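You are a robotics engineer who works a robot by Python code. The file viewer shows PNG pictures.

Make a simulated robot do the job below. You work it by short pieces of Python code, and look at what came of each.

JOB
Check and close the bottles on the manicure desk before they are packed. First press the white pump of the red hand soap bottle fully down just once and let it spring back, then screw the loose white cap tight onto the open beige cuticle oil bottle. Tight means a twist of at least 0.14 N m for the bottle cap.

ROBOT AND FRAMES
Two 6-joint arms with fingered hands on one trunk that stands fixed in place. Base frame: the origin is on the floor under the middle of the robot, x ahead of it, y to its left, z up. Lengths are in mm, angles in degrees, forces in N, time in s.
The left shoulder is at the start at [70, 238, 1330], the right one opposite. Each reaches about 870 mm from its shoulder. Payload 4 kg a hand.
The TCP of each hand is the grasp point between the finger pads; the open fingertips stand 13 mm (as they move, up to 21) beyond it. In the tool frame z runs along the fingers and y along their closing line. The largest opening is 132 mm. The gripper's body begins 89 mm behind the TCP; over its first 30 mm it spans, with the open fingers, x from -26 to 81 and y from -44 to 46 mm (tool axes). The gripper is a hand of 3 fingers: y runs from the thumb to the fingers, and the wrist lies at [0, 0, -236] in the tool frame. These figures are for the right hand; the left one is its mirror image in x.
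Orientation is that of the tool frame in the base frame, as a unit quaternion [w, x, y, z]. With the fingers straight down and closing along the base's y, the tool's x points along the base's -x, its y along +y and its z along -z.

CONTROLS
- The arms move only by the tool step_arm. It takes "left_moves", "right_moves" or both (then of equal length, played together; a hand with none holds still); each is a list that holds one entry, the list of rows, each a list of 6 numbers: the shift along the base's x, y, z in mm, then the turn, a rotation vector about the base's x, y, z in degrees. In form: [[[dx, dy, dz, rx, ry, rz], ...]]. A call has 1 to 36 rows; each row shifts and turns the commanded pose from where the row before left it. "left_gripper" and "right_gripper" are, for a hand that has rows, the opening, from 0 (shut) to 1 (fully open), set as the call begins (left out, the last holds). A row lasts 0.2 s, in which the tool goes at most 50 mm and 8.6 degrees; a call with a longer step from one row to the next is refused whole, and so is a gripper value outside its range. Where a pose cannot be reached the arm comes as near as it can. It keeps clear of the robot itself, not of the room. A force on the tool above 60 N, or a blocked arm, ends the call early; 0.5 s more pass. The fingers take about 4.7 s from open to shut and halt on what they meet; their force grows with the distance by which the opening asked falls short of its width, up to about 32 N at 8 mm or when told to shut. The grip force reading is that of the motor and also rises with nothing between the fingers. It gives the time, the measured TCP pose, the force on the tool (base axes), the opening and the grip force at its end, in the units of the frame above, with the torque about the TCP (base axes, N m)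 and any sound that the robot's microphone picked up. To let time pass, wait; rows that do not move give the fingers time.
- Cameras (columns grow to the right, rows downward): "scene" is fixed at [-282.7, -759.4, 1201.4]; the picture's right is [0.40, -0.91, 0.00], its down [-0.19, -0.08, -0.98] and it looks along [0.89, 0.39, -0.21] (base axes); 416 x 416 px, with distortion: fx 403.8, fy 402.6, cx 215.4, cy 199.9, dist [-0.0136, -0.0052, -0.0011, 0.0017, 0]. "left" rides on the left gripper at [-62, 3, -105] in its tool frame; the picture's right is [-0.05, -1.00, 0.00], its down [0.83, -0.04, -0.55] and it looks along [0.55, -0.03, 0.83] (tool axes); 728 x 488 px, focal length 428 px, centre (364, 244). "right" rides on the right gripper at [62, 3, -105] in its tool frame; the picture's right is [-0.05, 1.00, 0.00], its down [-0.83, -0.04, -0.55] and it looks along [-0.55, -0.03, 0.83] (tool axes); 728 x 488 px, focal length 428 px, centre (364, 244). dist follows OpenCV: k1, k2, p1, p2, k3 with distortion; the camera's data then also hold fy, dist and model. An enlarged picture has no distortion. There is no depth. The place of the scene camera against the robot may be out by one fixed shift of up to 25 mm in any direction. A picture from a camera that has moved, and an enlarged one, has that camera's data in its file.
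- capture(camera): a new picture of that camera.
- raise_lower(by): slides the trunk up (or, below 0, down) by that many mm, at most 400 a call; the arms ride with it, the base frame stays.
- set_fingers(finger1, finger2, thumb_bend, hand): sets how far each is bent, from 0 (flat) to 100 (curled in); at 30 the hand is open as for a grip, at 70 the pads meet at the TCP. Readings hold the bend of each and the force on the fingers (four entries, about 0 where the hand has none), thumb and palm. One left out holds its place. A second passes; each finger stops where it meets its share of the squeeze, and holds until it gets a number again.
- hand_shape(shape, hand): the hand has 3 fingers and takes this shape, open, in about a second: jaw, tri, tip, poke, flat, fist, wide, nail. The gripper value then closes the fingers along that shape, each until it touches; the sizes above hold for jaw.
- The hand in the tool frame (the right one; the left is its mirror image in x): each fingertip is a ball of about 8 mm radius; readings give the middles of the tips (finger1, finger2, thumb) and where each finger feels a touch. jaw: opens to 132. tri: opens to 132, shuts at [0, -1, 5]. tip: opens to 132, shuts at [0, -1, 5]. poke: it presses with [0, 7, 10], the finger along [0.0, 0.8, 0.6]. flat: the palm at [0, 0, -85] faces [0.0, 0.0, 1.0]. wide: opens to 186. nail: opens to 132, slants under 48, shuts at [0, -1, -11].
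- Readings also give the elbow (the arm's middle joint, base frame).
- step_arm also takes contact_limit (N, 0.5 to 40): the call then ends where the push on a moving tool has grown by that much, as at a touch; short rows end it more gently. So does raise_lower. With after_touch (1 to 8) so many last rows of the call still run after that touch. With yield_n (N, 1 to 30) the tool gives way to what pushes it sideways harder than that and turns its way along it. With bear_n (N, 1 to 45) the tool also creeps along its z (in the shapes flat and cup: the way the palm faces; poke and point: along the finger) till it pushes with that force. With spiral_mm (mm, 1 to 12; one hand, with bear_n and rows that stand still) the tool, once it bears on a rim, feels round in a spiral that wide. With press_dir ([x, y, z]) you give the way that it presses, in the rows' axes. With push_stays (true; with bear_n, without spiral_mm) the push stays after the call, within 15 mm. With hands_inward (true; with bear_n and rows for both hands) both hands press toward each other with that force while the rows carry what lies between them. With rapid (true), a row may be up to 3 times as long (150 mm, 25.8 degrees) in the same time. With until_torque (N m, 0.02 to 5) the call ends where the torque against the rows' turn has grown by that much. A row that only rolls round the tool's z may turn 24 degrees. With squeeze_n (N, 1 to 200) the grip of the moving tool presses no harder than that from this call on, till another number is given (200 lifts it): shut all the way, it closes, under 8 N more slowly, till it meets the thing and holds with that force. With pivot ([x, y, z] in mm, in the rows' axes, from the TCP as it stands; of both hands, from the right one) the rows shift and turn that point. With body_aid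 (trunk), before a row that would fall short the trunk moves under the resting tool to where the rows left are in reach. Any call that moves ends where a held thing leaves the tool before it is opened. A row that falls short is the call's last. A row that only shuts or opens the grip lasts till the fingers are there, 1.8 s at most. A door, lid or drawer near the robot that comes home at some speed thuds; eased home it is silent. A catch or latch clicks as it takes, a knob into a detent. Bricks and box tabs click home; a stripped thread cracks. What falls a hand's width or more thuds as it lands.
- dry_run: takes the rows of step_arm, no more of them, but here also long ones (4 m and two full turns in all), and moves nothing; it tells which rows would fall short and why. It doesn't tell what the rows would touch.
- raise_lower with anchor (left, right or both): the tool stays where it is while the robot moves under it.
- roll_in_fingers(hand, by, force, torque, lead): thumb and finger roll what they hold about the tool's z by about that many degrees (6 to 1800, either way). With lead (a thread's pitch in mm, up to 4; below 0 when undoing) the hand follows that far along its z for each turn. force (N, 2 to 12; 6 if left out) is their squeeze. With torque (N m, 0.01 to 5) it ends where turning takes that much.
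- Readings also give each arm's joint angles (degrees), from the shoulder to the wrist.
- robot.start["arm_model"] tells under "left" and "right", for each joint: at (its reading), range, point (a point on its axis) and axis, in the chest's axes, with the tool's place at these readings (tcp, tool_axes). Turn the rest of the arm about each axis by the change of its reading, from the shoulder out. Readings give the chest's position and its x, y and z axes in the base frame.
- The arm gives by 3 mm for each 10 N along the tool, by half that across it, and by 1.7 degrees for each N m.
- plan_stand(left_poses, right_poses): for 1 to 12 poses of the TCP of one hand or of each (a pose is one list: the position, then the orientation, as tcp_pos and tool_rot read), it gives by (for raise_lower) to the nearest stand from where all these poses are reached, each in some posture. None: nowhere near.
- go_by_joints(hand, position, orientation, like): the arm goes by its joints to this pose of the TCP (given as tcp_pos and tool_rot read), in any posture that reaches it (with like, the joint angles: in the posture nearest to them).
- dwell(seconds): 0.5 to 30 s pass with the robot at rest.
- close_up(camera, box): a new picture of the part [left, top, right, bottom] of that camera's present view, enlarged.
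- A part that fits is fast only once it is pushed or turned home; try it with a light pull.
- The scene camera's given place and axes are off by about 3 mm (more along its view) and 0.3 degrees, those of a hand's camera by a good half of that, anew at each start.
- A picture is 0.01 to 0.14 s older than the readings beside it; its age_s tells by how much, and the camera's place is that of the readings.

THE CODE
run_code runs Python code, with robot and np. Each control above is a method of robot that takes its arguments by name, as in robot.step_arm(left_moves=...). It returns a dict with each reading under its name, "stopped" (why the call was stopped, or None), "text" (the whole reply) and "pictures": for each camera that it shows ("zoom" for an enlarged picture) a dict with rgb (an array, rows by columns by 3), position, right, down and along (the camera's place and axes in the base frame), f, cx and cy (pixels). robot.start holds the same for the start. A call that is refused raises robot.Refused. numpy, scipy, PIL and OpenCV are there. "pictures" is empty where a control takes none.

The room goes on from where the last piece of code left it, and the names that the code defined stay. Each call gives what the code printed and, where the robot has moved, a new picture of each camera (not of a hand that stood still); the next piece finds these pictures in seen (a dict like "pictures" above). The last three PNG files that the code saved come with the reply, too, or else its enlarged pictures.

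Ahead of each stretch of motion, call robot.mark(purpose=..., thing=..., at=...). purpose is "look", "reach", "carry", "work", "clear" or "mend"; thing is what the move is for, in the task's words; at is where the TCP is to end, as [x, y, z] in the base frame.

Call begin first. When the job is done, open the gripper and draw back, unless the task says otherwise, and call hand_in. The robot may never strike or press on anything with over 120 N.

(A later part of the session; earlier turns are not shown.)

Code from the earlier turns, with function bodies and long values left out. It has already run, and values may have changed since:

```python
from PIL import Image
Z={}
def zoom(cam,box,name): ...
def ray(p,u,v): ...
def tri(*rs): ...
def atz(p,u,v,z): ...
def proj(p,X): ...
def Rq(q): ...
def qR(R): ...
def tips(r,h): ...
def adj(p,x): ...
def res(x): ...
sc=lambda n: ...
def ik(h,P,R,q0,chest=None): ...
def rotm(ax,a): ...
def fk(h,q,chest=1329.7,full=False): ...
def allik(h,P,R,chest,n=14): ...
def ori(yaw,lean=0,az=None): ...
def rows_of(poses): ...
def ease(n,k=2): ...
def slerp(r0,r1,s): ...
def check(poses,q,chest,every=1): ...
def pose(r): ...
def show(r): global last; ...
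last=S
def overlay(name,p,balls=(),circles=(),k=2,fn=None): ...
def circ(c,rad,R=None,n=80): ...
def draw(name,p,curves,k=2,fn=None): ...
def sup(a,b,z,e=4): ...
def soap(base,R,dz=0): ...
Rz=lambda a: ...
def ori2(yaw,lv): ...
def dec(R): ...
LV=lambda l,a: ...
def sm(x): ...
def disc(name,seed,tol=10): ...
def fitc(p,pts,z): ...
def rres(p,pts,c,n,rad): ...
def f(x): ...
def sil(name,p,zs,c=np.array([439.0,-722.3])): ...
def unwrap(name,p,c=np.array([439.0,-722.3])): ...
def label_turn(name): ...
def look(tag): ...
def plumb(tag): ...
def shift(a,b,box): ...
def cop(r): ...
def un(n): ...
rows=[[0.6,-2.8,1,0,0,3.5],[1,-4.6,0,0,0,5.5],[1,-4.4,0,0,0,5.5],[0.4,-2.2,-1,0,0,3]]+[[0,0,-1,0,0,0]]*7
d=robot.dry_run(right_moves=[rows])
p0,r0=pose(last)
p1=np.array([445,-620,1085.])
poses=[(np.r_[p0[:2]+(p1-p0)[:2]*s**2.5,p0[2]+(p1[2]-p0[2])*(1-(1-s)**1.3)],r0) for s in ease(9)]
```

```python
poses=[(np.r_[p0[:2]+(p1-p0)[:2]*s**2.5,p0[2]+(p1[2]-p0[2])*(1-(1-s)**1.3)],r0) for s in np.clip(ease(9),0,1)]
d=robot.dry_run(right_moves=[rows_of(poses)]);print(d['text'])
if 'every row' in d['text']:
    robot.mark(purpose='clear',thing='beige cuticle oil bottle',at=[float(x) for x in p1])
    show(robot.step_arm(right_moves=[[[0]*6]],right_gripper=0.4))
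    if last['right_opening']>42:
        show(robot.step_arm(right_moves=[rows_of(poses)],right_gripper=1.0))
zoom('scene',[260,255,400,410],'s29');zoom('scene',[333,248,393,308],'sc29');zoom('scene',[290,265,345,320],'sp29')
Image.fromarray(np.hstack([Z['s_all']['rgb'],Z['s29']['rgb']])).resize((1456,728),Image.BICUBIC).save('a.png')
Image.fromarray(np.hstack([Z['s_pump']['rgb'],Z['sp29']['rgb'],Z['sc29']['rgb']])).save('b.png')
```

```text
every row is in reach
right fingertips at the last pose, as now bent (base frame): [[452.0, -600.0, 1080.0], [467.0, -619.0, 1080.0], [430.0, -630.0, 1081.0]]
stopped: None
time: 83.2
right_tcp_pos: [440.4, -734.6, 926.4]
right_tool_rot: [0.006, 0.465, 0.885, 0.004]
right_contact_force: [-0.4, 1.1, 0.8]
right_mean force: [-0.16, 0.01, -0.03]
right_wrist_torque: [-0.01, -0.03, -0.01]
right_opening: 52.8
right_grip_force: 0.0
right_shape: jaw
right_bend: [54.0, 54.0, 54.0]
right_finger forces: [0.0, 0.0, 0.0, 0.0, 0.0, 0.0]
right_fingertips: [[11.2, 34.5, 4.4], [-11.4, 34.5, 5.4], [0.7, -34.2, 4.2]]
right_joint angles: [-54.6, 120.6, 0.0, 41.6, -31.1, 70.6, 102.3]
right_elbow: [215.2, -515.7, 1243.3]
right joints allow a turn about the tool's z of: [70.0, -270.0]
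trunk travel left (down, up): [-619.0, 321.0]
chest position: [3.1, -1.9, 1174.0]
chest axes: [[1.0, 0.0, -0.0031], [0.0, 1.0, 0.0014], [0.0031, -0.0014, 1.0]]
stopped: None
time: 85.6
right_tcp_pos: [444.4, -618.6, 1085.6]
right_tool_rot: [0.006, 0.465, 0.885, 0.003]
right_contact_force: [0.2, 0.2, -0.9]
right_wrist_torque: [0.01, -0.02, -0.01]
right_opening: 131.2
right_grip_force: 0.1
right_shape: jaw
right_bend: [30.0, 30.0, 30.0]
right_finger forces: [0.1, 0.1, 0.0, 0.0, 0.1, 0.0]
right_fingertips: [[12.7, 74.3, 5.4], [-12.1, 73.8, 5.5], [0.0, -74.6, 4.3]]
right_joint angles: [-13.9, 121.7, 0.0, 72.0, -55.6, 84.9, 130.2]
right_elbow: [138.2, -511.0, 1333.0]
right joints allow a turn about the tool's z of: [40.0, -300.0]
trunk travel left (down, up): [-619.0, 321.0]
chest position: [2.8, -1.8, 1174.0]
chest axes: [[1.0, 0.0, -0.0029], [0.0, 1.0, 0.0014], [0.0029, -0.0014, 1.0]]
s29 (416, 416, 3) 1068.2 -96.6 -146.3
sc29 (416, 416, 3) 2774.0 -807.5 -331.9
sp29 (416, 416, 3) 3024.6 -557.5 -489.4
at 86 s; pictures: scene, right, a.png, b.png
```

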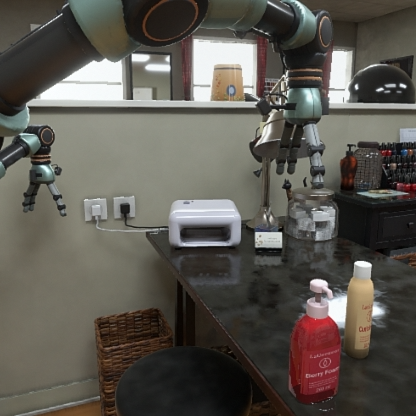

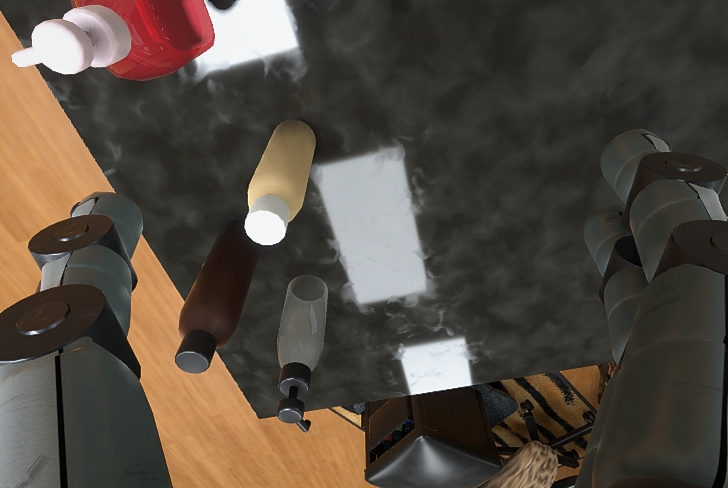

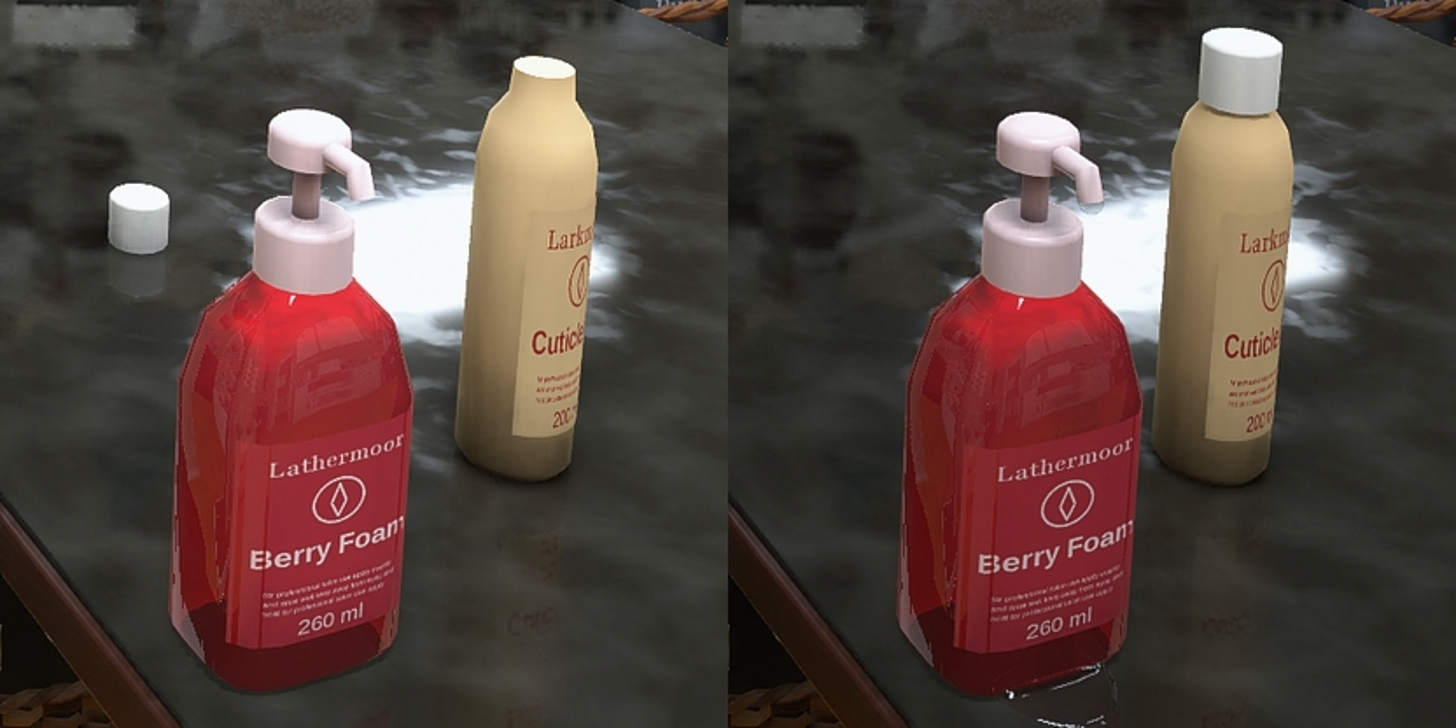

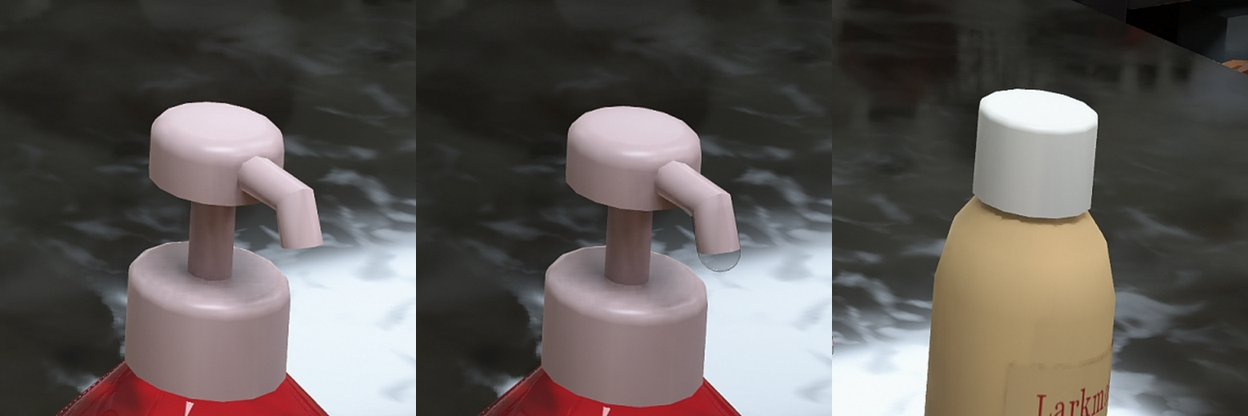

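Request:
hand_in()

```text
Handed in.
```

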